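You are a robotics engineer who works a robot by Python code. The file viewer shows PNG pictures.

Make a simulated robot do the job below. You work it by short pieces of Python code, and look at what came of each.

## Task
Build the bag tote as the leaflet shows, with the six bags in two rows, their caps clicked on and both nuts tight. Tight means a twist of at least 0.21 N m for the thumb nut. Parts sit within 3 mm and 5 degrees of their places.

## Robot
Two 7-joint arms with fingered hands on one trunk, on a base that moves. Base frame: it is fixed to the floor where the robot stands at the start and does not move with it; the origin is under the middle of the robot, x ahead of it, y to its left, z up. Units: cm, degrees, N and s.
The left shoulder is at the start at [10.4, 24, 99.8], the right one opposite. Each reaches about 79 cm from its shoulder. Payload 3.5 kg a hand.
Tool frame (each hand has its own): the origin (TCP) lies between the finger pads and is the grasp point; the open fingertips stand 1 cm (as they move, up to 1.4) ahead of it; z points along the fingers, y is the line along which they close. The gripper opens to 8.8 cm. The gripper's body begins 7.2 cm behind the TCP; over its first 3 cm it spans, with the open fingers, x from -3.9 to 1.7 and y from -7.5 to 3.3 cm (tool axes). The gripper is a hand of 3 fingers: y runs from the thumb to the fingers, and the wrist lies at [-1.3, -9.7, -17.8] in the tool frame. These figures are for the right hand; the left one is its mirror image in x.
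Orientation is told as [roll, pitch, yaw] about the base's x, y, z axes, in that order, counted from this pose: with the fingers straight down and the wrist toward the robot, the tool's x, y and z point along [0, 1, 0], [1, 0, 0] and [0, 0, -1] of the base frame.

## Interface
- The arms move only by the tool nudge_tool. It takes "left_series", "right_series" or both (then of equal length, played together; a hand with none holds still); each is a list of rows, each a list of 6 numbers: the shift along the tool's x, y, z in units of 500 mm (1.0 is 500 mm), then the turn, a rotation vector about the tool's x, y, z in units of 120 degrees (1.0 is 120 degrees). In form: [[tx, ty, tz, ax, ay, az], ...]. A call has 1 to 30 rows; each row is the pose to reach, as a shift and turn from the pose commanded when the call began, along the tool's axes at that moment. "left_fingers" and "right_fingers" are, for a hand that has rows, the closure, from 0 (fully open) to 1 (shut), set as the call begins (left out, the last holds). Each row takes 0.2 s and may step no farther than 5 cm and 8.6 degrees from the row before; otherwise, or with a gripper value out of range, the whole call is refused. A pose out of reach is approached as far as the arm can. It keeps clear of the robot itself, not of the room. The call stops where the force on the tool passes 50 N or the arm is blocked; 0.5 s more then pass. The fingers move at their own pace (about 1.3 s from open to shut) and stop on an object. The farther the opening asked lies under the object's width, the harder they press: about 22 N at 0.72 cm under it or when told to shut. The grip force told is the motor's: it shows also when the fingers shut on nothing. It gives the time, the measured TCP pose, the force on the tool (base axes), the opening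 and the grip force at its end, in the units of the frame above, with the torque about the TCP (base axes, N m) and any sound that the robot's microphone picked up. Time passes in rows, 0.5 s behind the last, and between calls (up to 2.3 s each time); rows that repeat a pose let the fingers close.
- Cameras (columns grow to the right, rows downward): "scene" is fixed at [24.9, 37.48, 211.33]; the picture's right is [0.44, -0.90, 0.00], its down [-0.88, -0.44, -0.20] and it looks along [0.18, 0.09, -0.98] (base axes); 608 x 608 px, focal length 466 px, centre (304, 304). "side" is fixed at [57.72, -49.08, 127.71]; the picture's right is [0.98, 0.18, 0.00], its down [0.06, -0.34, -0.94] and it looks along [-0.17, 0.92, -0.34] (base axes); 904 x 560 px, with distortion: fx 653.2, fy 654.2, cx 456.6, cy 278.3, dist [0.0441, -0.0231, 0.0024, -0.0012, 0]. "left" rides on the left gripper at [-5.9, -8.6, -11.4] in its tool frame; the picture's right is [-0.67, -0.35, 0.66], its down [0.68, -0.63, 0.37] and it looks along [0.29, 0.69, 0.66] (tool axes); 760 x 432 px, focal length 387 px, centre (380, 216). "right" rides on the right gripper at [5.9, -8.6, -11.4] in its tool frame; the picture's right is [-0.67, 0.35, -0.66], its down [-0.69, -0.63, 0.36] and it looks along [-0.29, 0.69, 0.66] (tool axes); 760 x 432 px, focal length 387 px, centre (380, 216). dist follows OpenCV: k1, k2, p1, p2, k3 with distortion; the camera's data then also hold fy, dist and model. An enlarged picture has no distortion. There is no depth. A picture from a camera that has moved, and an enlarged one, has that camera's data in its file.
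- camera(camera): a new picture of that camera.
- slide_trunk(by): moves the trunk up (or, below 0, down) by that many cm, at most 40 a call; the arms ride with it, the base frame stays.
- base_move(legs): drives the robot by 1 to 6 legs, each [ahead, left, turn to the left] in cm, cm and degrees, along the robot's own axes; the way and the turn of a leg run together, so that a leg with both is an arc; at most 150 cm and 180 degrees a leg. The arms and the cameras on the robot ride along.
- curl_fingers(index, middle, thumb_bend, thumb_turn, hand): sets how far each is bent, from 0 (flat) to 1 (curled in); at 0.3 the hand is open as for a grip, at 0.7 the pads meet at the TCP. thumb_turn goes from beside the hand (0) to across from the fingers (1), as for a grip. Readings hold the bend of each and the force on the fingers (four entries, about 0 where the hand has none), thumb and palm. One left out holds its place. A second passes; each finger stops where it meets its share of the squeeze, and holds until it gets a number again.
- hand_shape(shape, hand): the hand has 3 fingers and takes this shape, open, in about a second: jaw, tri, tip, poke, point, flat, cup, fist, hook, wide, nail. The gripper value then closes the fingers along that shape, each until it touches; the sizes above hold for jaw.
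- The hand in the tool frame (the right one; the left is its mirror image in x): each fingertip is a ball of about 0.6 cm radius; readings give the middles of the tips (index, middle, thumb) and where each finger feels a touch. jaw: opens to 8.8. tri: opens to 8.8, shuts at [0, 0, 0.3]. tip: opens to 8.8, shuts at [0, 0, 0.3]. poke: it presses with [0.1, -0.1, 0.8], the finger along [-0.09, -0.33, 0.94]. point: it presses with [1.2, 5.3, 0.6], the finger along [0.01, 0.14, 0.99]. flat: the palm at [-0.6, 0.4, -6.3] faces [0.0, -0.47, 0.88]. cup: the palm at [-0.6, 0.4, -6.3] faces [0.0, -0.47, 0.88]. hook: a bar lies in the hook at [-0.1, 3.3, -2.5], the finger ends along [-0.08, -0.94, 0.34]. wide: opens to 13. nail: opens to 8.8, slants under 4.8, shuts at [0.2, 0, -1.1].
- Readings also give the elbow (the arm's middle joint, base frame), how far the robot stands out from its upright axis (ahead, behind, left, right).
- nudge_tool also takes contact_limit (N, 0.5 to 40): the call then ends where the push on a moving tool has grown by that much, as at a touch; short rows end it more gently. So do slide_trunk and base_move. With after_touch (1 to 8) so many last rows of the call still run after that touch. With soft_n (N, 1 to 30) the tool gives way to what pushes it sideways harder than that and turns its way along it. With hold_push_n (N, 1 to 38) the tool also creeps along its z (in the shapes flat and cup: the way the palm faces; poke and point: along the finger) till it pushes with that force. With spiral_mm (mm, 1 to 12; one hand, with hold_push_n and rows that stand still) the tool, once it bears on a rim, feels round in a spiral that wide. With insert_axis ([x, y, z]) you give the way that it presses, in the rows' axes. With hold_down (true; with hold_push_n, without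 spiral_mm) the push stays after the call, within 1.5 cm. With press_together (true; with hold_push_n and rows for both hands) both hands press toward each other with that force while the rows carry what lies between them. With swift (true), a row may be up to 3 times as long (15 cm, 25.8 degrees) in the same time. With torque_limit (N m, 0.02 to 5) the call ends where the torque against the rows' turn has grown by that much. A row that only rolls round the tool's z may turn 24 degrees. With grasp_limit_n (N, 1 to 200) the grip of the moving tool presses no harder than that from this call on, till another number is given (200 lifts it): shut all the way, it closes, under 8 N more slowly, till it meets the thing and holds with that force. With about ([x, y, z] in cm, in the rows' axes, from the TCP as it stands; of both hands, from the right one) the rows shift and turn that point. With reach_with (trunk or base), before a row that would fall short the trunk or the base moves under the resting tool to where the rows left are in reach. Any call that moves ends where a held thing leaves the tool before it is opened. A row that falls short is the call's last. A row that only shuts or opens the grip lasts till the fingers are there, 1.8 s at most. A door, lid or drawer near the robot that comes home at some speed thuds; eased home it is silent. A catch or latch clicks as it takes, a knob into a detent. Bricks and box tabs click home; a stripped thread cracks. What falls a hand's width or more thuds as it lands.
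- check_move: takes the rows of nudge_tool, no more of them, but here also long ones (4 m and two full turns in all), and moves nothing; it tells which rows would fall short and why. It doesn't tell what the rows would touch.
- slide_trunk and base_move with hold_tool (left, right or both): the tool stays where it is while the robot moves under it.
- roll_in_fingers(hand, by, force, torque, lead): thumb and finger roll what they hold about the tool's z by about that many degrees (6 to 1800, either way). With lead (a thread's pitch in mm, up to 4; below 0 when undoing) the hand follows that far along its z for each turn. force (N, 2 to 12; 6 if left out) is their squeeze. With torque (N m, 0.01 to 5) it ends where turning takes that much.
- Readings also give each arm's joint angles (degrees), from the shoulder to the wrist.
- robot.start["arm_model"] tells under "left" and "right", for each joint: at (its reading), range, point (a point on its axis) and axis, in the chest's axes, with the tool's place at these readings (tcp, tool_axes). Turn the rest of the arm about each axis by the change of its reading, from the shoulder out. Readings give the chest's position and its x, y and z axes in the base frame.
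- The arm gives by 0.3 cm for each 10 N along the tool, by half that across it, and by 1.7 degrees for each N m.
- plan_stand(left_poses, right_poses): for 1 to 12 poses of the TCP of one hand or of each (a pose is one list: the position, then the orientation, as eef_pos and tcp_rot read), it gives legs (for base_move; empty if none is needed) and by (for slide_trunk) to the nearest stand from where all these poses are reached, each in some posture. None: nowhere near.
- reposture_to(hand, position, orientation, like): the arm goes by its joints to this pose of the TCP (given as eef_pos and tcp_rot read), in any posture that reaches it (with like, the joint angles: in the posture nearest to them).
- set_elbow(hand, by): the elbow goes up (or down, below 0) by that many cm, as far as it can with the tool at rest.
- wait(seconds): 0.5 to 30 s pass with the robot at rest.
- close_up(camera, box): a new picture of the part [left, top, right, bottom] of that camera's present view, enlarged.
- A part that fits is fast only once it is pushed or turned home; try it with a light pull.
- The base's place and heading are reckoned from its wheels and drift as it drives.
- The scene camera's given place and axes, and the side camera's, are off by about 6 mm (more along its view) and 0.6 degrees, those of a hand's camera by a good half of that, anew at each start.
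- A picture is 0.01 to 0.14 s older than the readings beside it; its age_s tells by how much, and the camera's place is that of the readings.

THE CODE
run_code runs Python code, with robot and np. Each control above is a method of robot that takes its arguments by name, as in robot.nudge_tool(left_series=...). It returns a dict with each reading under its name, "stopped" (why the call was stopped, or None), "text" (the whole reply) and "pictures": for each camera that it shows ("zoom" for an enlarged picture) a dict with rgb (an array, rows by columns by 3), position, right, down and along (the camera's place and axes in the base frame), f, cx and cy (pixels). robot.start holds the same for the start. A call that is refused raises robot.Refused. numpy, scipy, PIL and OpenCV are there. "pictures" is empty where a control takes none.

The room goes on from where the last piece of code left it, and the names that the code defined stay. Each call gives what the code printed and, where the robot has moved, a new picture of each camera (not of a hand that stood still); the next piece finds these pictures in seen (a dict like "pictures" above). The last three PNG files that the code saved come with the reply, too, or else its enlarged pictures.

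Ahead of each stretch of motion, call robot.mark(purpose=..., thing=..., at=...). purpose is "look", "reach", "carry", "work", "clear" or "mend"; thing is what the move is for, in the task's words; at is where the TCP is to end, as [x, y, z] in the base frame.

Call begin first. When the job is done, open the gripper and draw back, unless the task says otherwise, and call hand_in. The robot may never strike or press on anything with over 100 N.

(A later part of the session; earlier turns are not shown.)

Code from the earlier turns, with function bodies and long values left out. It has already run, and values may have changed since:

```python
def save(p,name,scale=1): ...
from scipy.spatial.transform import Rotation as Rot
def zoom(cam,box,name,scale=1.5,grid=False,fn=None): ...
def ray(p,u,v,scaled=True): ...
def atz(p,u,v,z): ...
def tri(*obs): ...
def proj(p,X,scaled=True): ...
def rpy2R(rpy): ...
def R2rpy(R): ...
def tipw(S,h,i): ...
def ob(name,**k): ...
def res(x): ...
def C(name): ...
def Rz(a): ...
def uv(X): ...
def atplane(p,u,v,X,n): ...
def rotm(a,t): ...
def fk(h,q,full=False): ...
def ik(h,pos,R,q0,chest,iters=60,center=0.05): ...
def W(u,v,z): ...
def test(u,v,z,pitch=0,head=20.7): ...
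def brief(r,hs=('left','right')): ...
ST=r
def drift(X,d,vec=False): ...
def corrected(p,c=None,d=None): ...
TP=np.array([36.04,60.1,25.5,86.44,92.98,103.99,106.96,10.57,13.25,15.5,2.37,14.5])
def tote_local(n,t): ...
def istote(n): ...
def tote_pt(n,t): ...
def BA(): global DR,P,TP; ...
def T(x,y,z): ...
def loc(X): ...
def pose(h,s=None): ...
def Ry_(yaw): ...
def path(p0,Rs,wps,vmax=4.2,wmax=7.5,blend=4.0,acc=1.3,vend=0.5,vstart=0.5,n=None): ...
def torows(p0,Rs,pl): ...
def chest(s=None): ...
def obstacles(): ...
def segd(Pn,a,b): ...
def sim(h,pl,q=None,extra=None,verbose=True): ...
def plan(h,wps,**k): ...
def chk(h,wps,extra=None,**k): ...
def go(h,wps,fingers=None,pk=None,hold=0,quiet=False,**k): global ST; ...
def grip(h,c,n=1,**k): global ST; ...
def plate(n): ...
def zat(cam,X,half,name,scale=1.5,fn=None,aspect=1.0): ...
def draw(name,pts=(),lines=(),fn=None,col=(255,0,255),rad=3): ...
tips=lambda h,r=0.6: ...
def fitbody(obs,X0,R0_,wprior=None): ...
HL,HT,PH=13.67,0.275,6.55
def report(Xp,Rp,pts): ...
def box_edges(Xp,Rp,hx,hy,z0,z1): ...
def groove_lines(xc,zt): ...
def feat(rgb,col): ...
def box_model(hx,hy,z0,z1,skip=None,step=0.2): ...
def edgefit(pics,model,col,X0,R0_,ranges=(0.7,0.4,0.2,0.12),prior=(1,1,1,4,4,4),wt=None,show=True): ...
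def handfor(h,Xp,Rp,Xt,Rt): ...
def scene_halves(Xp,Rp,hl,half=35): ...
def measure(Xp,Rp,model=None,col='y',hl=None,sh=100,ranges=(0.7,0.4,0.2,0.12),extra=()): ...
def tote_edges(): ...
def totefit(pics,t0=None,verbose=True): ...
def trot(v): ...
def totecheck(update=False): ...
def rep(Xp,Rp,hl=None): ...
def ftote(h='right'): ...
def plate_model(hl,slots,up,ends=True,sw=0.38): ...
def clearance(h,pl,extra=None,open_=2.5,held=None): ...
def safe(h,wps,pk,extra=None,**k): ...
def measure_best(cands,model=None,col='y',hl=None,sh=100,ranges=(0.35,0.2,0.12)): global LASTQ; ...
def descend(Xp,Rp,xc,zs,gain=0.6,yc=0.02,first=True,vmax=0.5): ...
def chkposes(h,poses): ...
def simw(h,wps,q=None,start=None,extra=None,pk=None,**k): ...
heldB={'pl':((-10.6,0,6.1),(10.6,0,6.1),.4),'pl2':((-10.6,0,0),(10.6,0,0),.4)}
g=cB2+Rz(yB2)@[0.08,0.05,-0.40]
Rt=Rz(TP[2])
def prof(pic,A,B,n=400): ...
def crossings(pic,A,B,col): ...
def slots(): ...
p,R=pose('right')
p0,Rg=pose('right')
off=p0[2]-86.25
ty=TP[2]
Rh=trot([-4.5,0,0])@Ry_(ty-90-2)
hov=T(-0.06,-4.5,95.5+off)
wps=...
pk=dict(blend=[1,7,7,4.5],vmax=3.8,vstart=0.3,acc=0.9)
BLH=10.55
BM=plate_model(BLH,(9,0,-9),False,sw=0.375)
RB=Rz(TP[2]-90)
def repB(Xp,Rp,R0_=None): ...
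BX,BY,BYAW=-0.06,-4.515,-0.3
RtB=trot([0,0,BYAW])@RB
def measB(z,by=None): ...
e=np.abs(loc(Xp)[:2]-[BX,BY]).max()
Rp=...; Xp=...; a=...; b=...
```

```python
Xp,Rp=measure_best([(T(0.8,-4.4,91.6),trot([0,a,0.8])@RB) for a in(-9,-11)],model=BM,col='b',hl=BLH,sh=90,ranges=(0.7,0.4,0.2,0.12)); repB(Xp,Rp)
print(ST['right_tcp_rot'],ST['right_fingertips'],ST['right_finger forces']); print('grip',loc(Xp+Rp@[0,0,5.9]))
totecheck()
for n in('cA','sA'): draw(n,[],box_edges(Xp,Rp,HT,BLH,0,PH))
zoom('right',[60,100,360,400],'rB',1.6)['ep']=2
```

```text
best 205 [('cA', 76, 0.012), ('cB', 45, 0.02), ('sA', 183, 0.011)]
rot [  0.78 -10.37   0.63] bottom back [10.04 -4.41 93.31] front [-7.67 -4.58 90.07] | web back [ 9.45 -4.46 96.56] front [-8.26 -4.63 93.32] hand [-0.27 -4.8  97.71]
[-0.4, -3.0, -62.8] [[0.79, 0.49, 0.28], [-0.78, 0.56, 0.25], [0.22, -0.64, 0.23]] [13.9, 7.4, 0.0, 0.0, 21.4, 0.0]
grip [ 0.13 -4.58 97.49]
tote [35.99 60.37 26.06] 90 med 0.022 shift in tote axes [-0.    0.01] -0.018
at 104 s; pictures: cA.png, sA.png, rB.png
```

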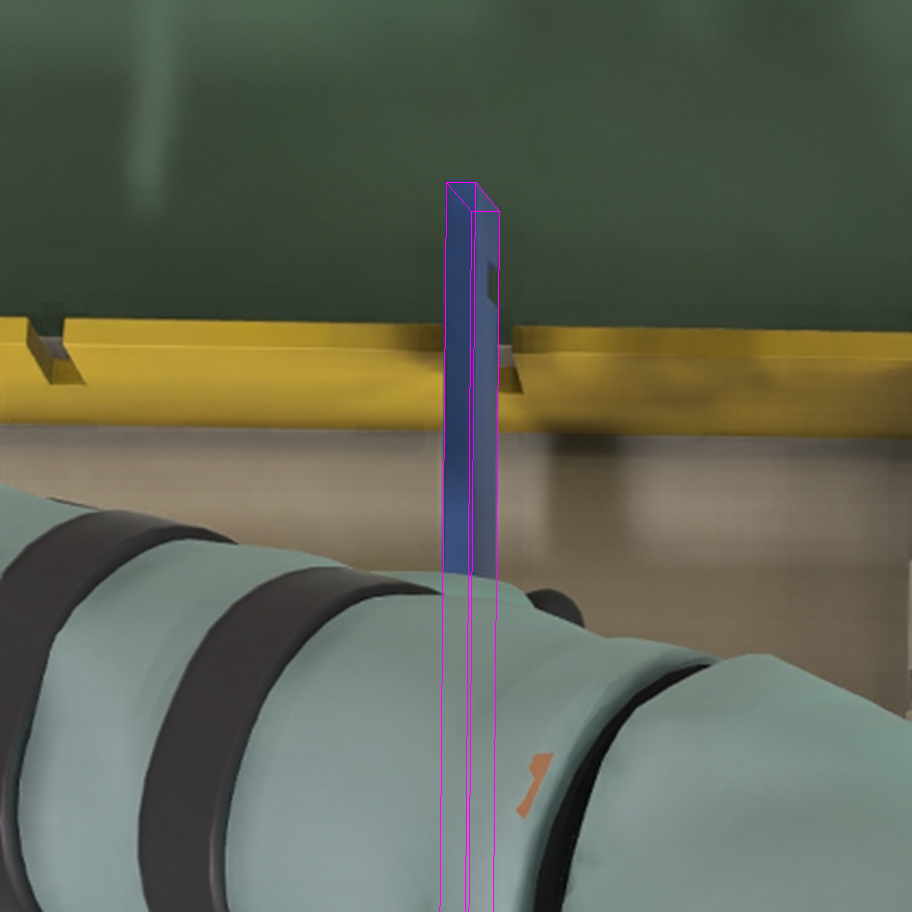

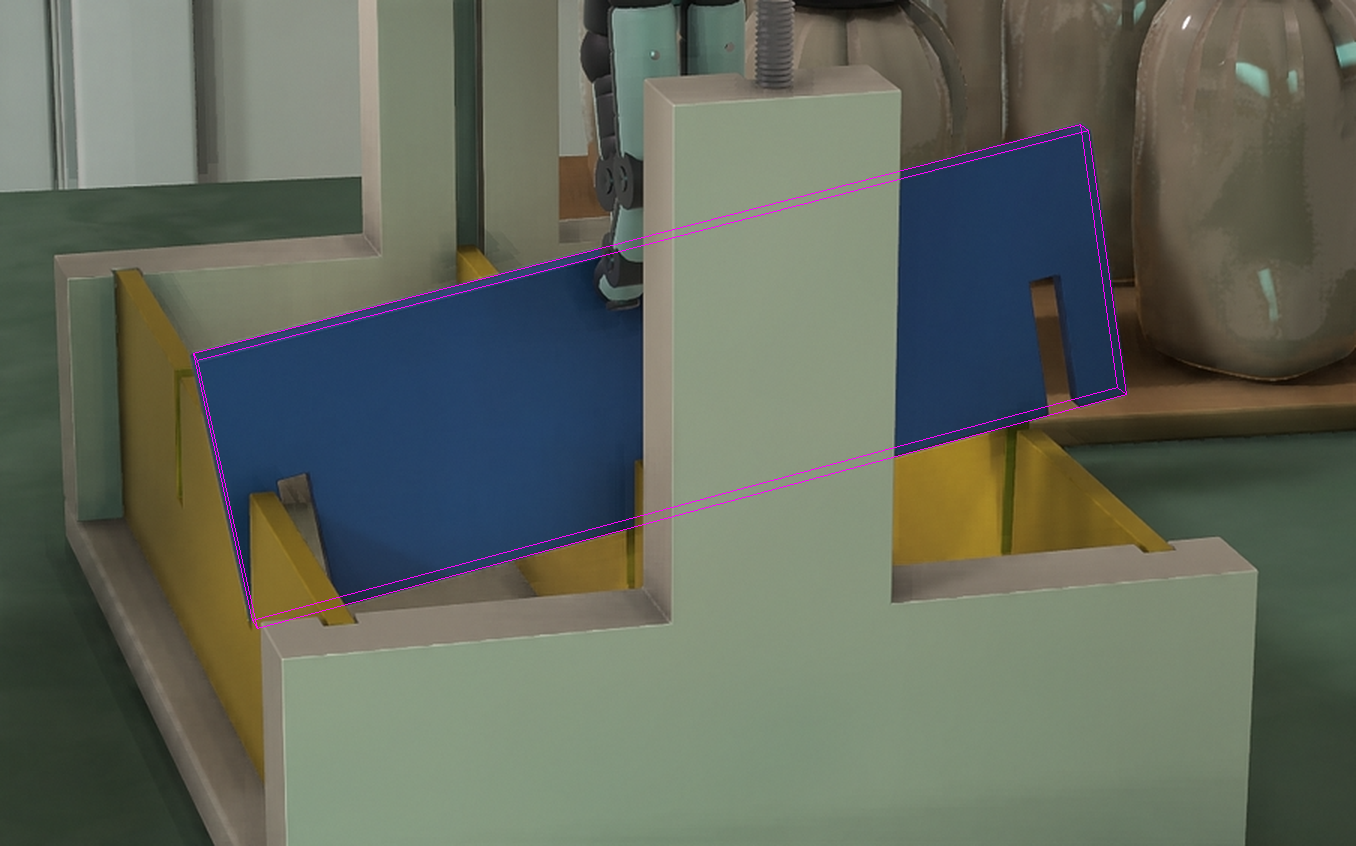

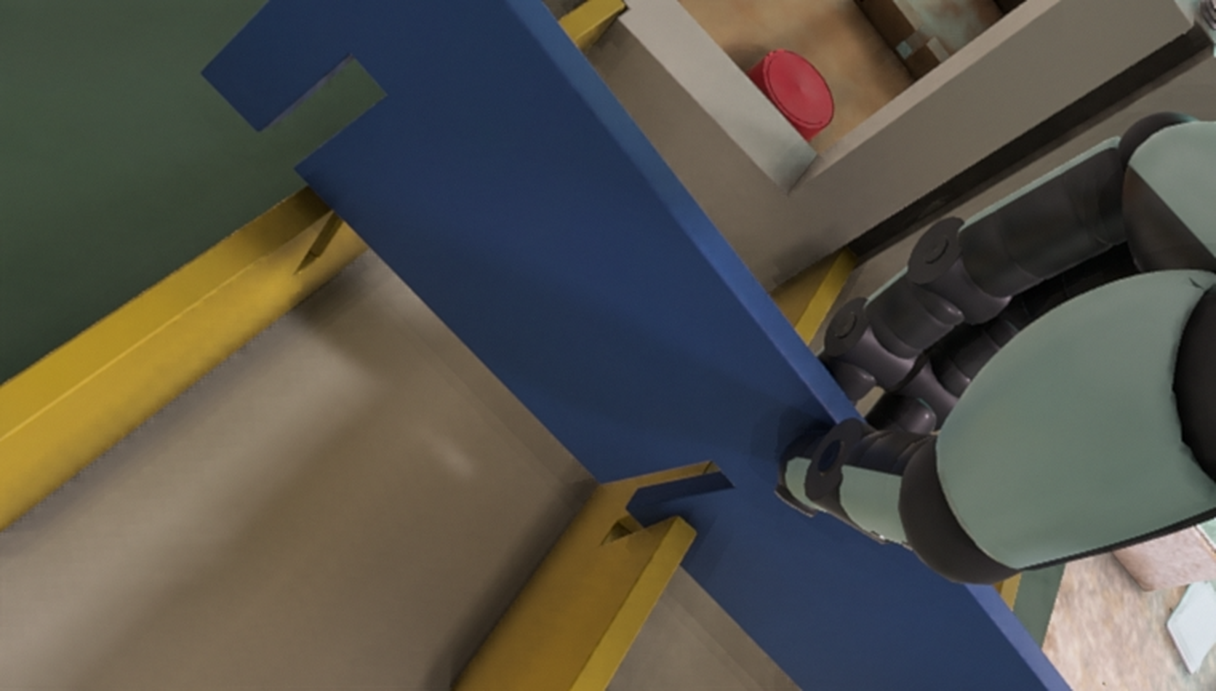

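```python
robot.mark(purpose='mend',thing='blue divider',at=list(T(0,-4.5,97.9)))
p,R=pose('right')
go('right',[(p+Rt@[-0.05,0.0,0.35],trot([0,0,-1.2])@R)],pk=dict(n=3))
Xp,Rp=measure_best([(T(0.13-5.9*np.sin(np.radians(a)),-4.5,91.9),trot([0,a,-0.3])@RB) for a in(-6,-8,-10)],model=BM,col='b',hl=BLH,sh=90,ranges=(0.6,0.3,0.12)); repB(Xp,Rp); print(ftote(),'grip',loc(Xp+Rp@[0,0,5.9]))
zoom('right',[60,100,360,400],'rB',1.6)['ep']=2
```

```text
stopped: None | clock 104.3
right [37.95, 56.13, 97.89] [-0.3, -3.1, -63.6] F [-0.1, 0.6, -0.5] T [0.02, -0.03, -0.03] w 0.08 g 21.4 q [109.2, 2.5, -105.8, 65.7, -119.7, 125.1, -61.0] el [32.98, 38.55, 127.64]
  >> right joints allow a turn about the tool's z of: [220.0, -150.0]
best 185 [('cA', 76, 0.014), ('cB', 57, 0.025), ('sA', 193, 0.013)]
rot [ 0.52 -8.92  0.67] bottom back [ 9.89 -4.41 93.27] front [-7.89 -4.6  90.48] | web back [ 9.38 -4.44 96.53] front [-8.4  -4.64 93.74] hand [-0.11 -4.66 97.89]
[ 0.17  0.58 -0.5 ] grip [ 0.09 -4.56 97.71]
at 104 s; pictures: scene, side, rB.png
```

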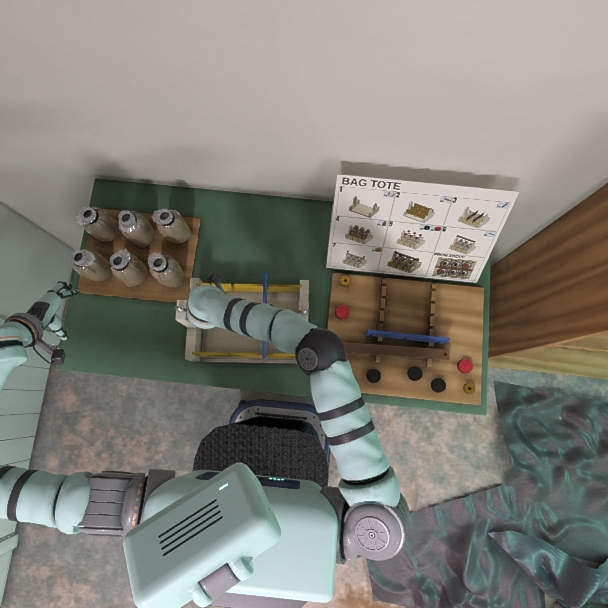

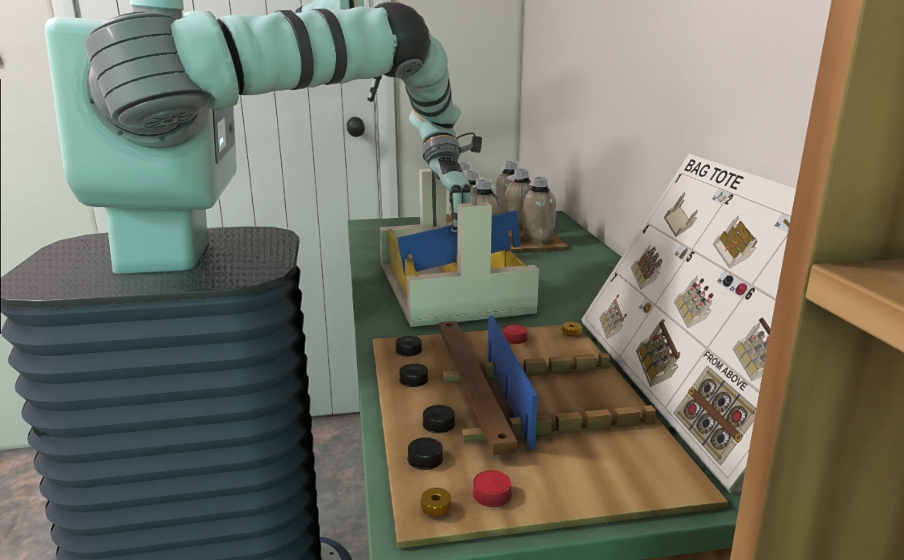

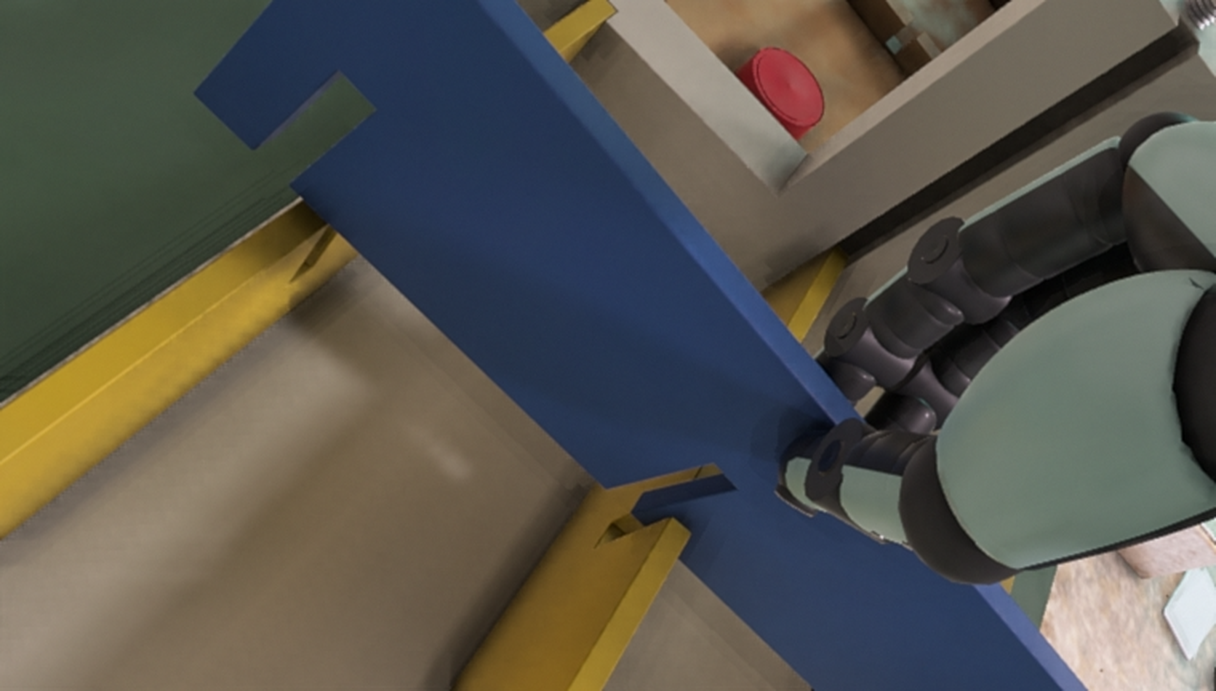

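```python
p,R=pose('right')
go('right',[(p+Rt@[-0.05,0.0,0.38],trot([0,0,-0.6])@R)],pk=dict(n=2))
Xp,Rp=measure_best([(T(0.05-5.9*np.sin(np.radians(a)),-4.5,92.2),trot([0,a,-0.3])@RB) for a in(-5.5,-7,-8.5)],model=BM,col='b',hl=BLH,sh=90,ranges=(0.6,0.3,0.12)); repB(Xp,Rp); print(ftote(),'grip',loc(Xp+Rp@[0,0,5.9]))
zoom('right',[60,100,360,400],'rB',1.6)['ep']=2
```

```text
stopped: None | clock 105.0
right [37.69, 56.18, 98.16] [-0.6, -3.2, -64.5] F [0.7, 0.2, -0.1] T [0.0, -0.02, 0.01] w 0.08 g 22.0 q [109.5, 2.2, -105.8, 65.0, -119.1, 125.9, -61.4] el [32.52, 38.86, 127.9]
  >> right joints allow a turn about the tool's z of: [220.0, -150.0]
best 174 [('cA', 78, 0.016), ('cB', 62, 0.032), ('sA', 196, 0.013)]
rot [-0.29 -6.9   0.33] bottom back [ 9.6  -4.41 93.2 ] front [-8.27 -4.52 91.04] | web back [ 9.2  -4.39 96.48] front [-8.67 -4.5  94.32] hand [-0.32 -4.5  98.16]
[ 0.72 -0.13 -0.1 ] grip [-0.04 -4.44 97.98]
at 105 s; pictures: scene, side, rB.png
```

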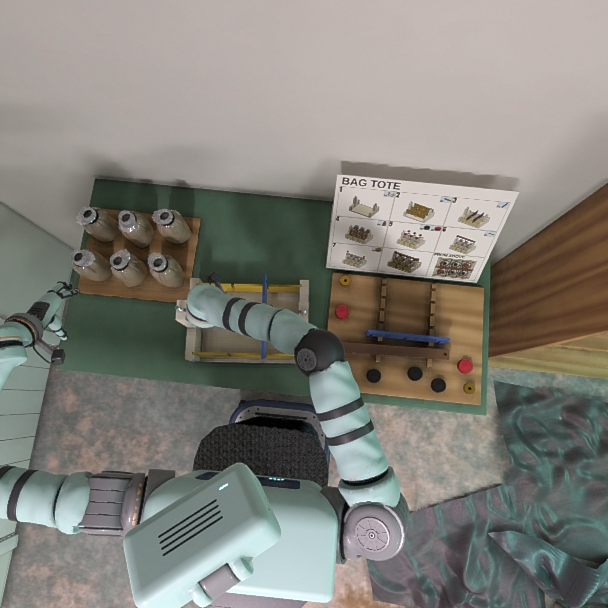

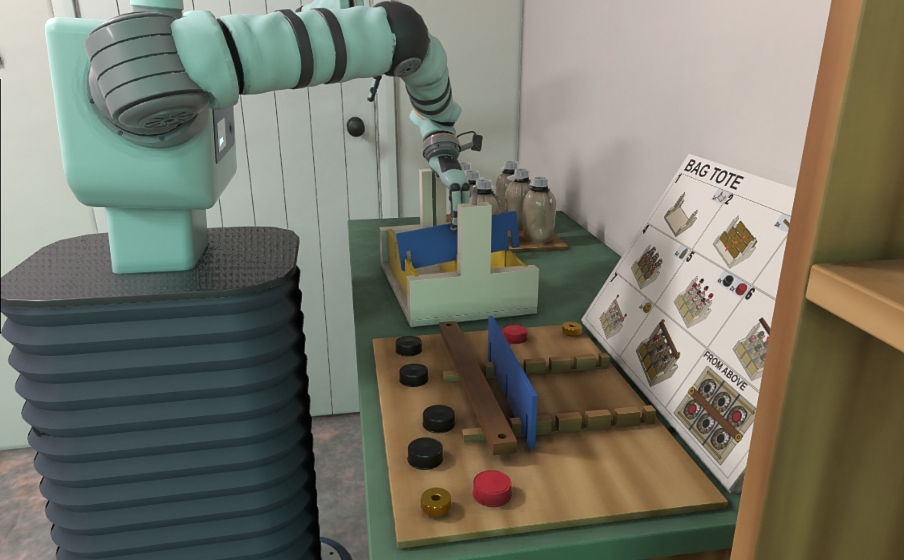

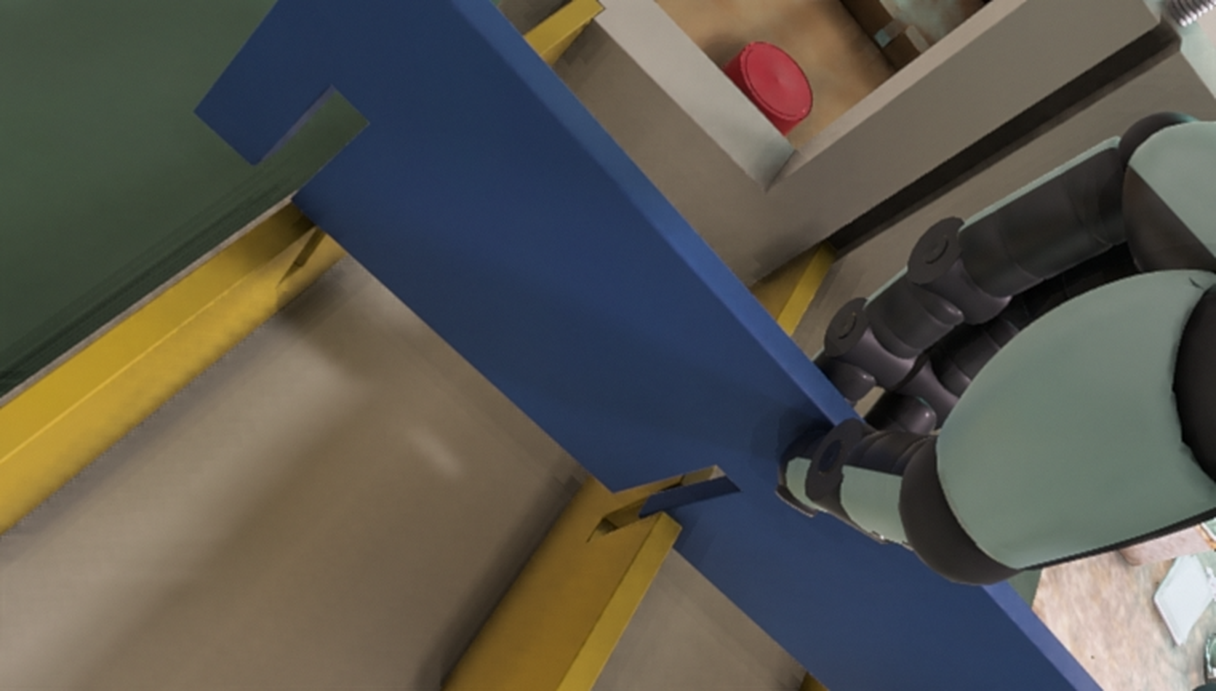

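```python
p,R=pose('right')
go('right',[(p+Rt@[0.05,-0.14,0.0],trot([0,0,-1.0])@R)],pk=dict(n=2))
Xp,Rp=measure_best([(T(0.0-5.9*np.sin(np.radians(a)),-4.5,92.1),trot([0,a,-0.3])@RB) for a in(-2.5,-4,-5.5,-7)],model=BM,col='b',hl=BLH,sh=90,ranges=(0.6,0.3,0.12)); repB(Xp,Rp); print(ftote(),'grip',loc(Xp+Rp@[0,0,5.9]))
zoom('right',[60,100,360,400],'rB',1.6)['ep']=2
```

```text
stopped: None | clock 105.9
right [37.91, 55.95, 98.17] [-0.6, -3.1, -65.4] F [0.0, -1.2, -0.4] T [0.04, -0.01, 0.06] w 0.08 g 22.5 q [109.4, 2.3, -106.0, 64.6, -118.9, 126.2, -61.4] el [32.79, 38.69, 127.64]
  >> right joints allow a turn about the tool's z of: [220.0, -150.0]
best 185 [('cA', 74, 0.011), ('cB', 57, 0.037), ('sA', 196, 0.013)]
rot [ 1.12 -6.81  0.59] bottom back [ 9.65 -4.41 93.2 ] front [-8.22 -4.58 91.06] | web back [ 9.26 -4.48 96.47] front [-8.62 -4.64 94.34] hand [-0.22 -4.8  98.17]
[-0.53 -1.08 -0.4 ] grip [ 0.01 -4.61 97.99]
at 106 s; pictures: scene, side, rB.png
```

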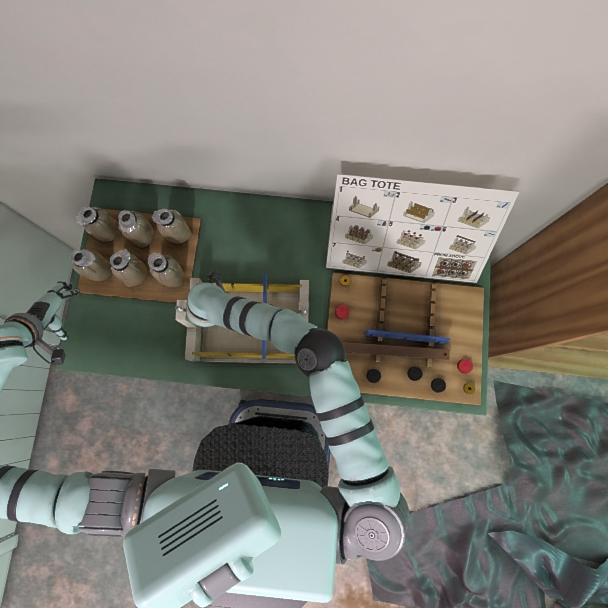

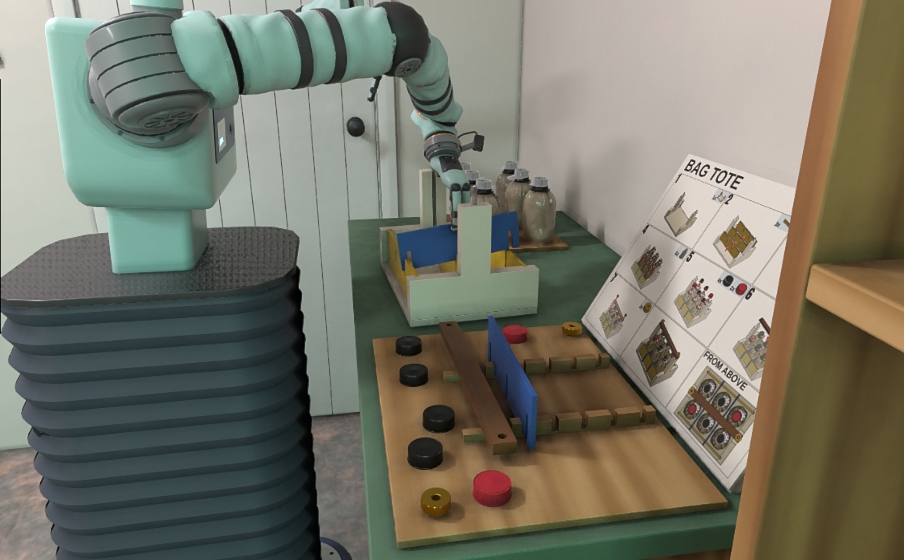

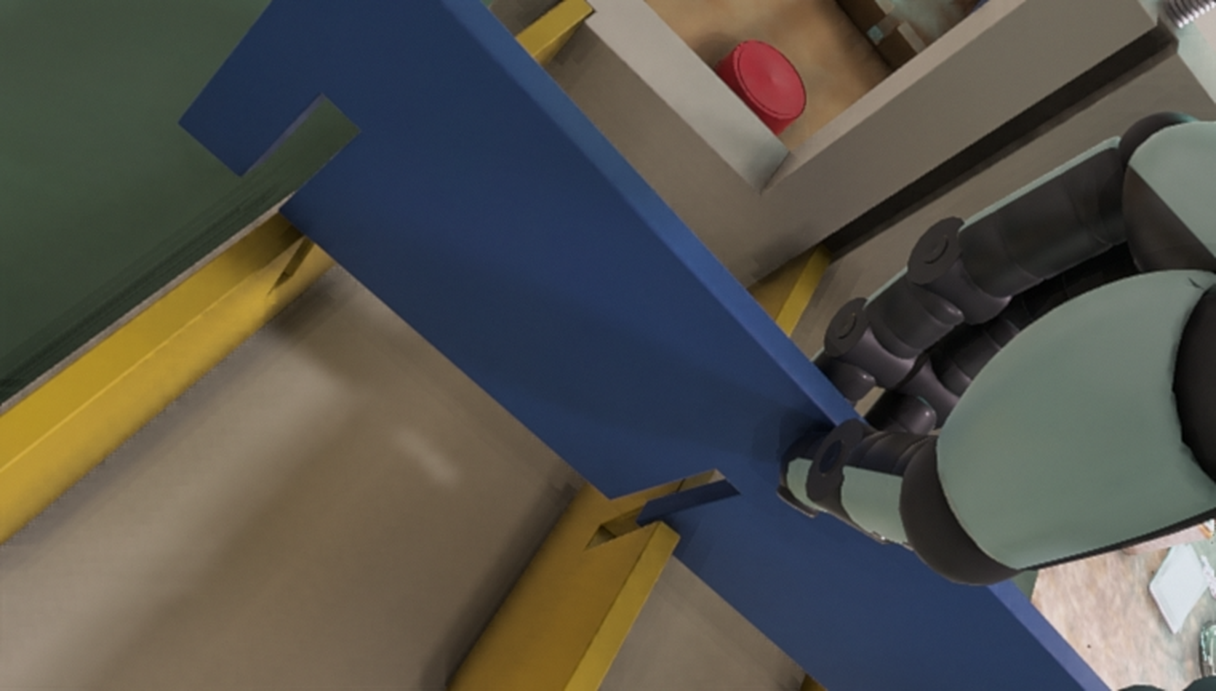

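```python
p,R=pose('right')
go('right',[(p+Rt@[0.0,0.05,0.1],trot([0,-3.5,0.6])@R)],pk=dict(n=3))
Xp,Rp=measure_best([(T(0.0-5.9*np.sin(np.radians(a)),-4.5,92.2),trot([0,a,-0.3])@RB) for a in(-5,-6.5,-8,-10)],model=BM,col='b',hl=BLH,sh=90,ranges=(0.6,0.3,0.12)); repB(Xp,Rp); print(ftote(),'grip',loc(Xp+Rp@[0,0,5.9]))
zoom('right',[60,100,360,400],'rB',1.6)['ep']=2
```

```text
stopped: None | clock 106.8
right [38.0, 56.03, 98.35] [3.0, -3.2, -65.1] F [-0.5, -0.2, -1.0] T [0.01, -0.03, 0.01] w 0.07 g 22.1 q [109.8, 3.3, -105.3, 68.1, -120.7, 124.8, -56.6] el [32.83, 38.26, 127.71]
  >> right joints allow a turn about the tool's z of: [210.0, -150.0]
best 187 [('cA', 75, 0.014), ('cB', 54, 0.017), ('sA', 201, 0.015)]
rot [ 0.53 -7.17  0.26] bottom back [ 9.77 -4.54 93.45] front [-8.09 -4.62 91.2 ] | web back [ 9.36 -4.58 96.72] front [-8.5  -4.65 94.47] hand [-0.1  -4.77 98.35]
[-0.54  0.04 -1.  ] grip [ 0.11 -4.64 98.18]
at 107 s; pictures: scene, right, side, rB.png
```

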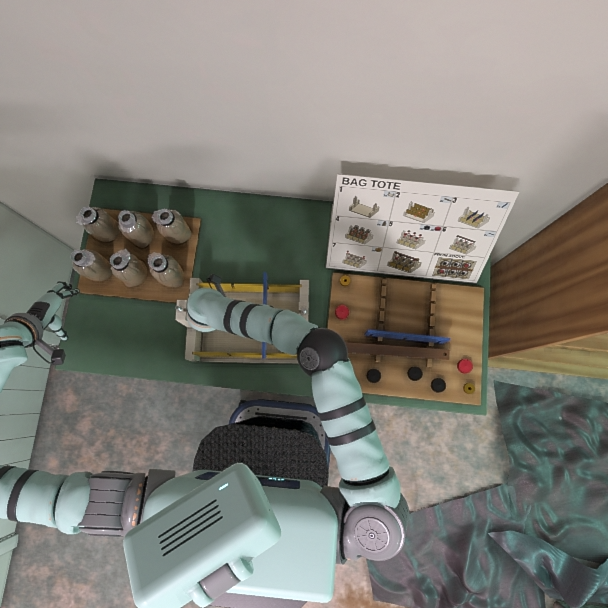

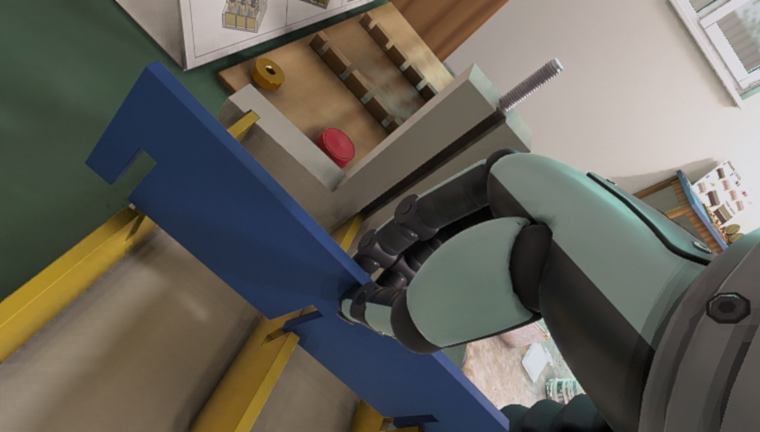

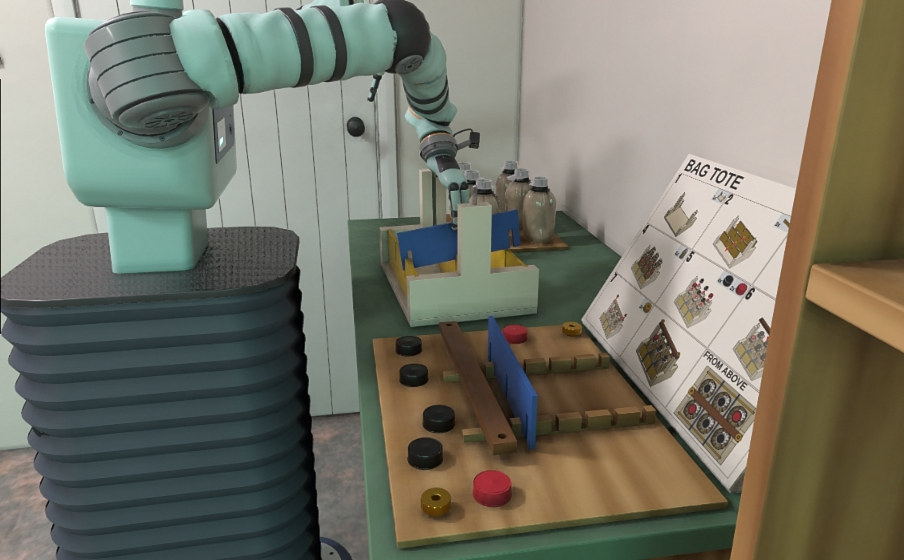

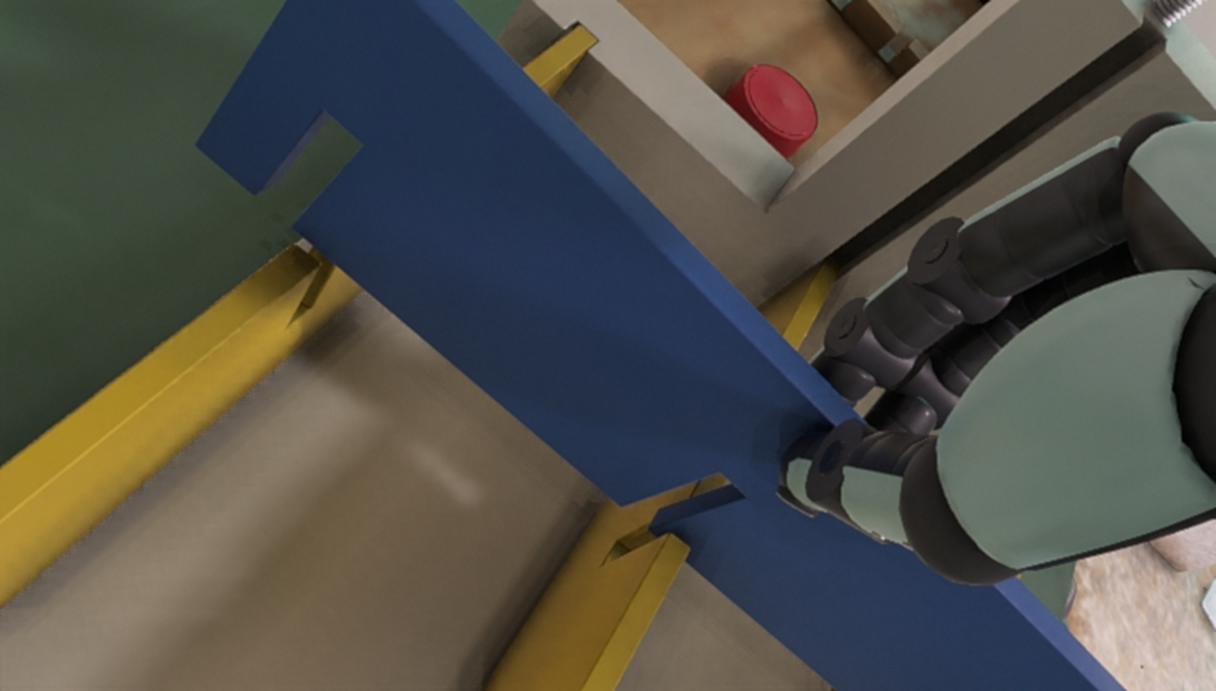

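```python
p,R=pose('right')
go('right',[(p+Rt@[0.1,-0.02,-0.45],trot([0,4.0,-0.3])@R)],pk=dict(n=4),contact_limit=3)
Xp,Rp=measure_best([(T(0.2-5.9*np.sin(np.radians(a)),-4.55,91.85),trot([0,a,0])@RB) for a in(-2.5,-4,-6,-8)],model=BM,col='b',hl=BLH,sh=90,ranges=(0.6,0.3,0.12)); repB(Xp,Rp); print(ftote(),'grip',loc(Xp+Rp@[0,0,5.9]))
zoom('right',[60,100,360,400],'rB',1.6)['ep']=2
```

```text
stopped: None | clock 108.1
right [38.03, 55.99, 97.9] [-1.1, -3.1, -65.4] F [-0.6, 1.0, -0.8] T [0.03, 0.0, 0.04] w 0.07 g 21.0 q [109.1, 2.2, -106.2, 64.1, -118.5, 125.8, -61.7] el [32.53, 38.64, 127.7]
  >> right joints allow a turn about the tool's z of: [220.0, -150.0]
best 204 [('cA', 67, 0.007), ('cB', 70, 0.017), ('sA', 194, 0.015)]
rot [ 1.23 -3.49 -0.19] bottom back [ 9.43 -4.57 92.35] front [-8.54 -4.5  91.26] | web back [ 9.23 -4.64 95.65] front [-8.74 -4.57 94.55] hand [-0.1  -4.82 97.9 ]
[-0.1   1.16 -0.8 ] grip [ 0.08 -4.66 97.69]
at 108 s; pictures: scene, right, side, rB.png
```

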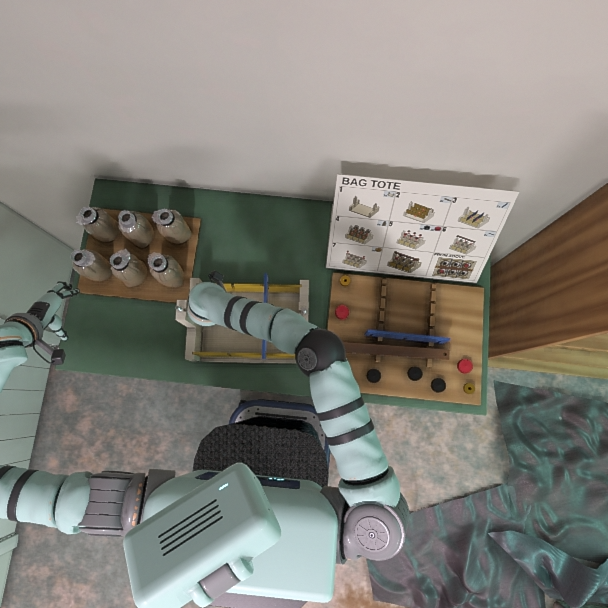

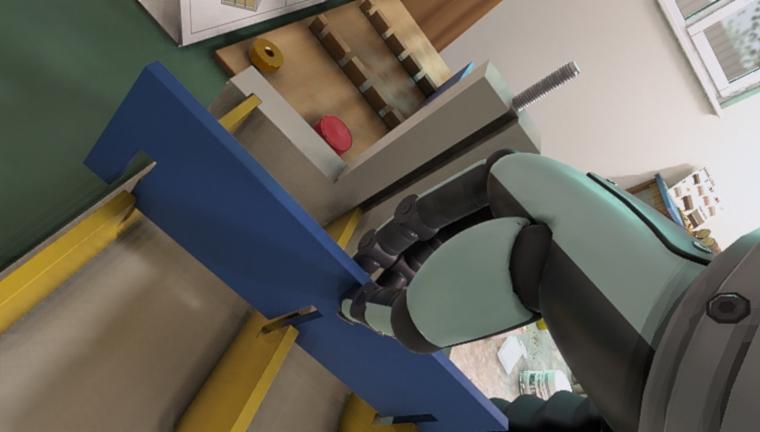

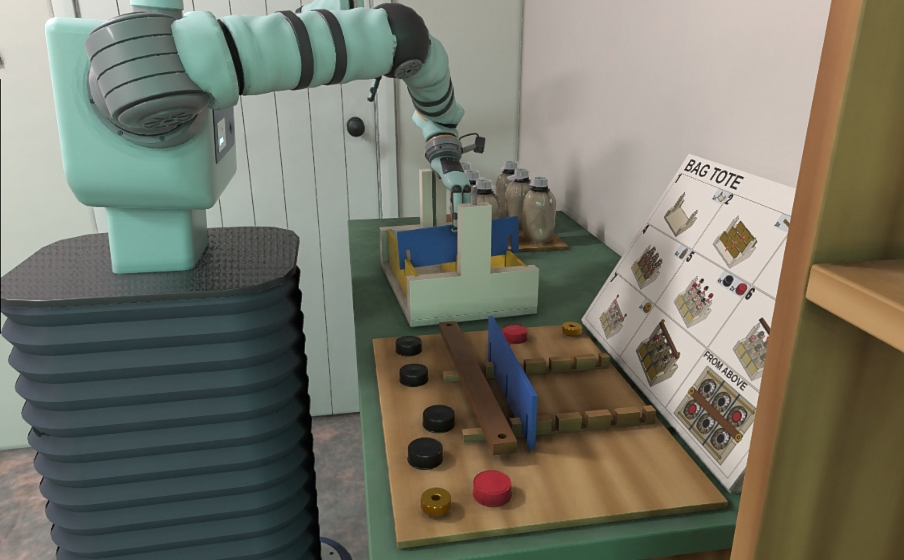

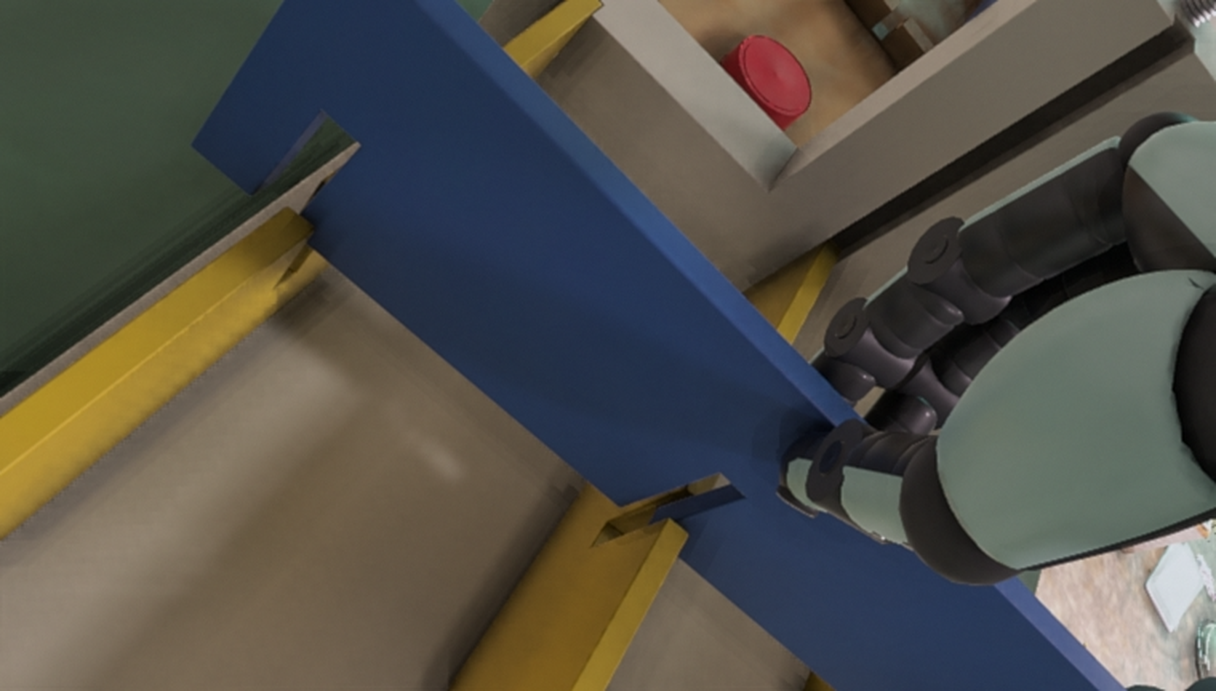

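```python
robot.mark(purpose='carry',thing='blue divider',at=list(T(0,-4.5,94.0)))
p,R=pose('right')
go('right',[(p+Rt@[0.0,0.11,-0.7],trot([-0.3,3.5,0])@R),(p+Rt@[0.0,0.11,-1.65],None)],pk=dict(vmax=0.45,wmax=1.2,vend=0.2,acc=0.2,blend=0.2),contact_limit=3)
Xp,Rp=measure_best([(T(0.08-5.9*np.sin(np.radians(a)),-4.55,90.15),trot([0,a,0])@RB) for a in(-1.5,0,1.5)],model=BM,col='b',hl=BLH,sh=90,ranges=(0.5,0.25,0.12)); repB(Xp,Rp); print(ftote(),'grip',loc(Xp+Rp@[0,0,5.9]))
zoom('right',[60,100,360,400],'rB',1.6)['ep']=2; draw('sA',[],box_edges(Xp,Rp,HT,BLH,0,PH))
```

```text
stopped: None | clock 109.7
right [38.06, 56.11, 96.27] [-4.6, -3.5, -65.0] F [0.7, 0.6, -0.9] T [-0.04, -0.04, -0.01] w 0.16 g 22.2 q [107.1, -0.8, -108.3, 58.0, -117.1, 126.3, -66.9] el [32.16, 39.66, 125.87]
  >> right joints allow a turn about the tool's z of: [40.0, -150.0]
best 180 [('cA', 36, 0.006), ('cB', 62, 0.011), ('sA', 177, 0.015)]
rot [ 1.16  0.65 -6.85] bottom back [ 8.9  -5.46 90.09] front [-8.97 -3.32 90.32] | web back [ 8.93 -5.53 93.39] front [-8.94 -3.39 93.61] hand [-0.02 -4.72 96.27]
[ 0.89  0.23 -0.9 ] grip [ 0.02 -4.51 96.1 ]
at 110 s; pictures: scene, right, side, rB.png, sA.png
```

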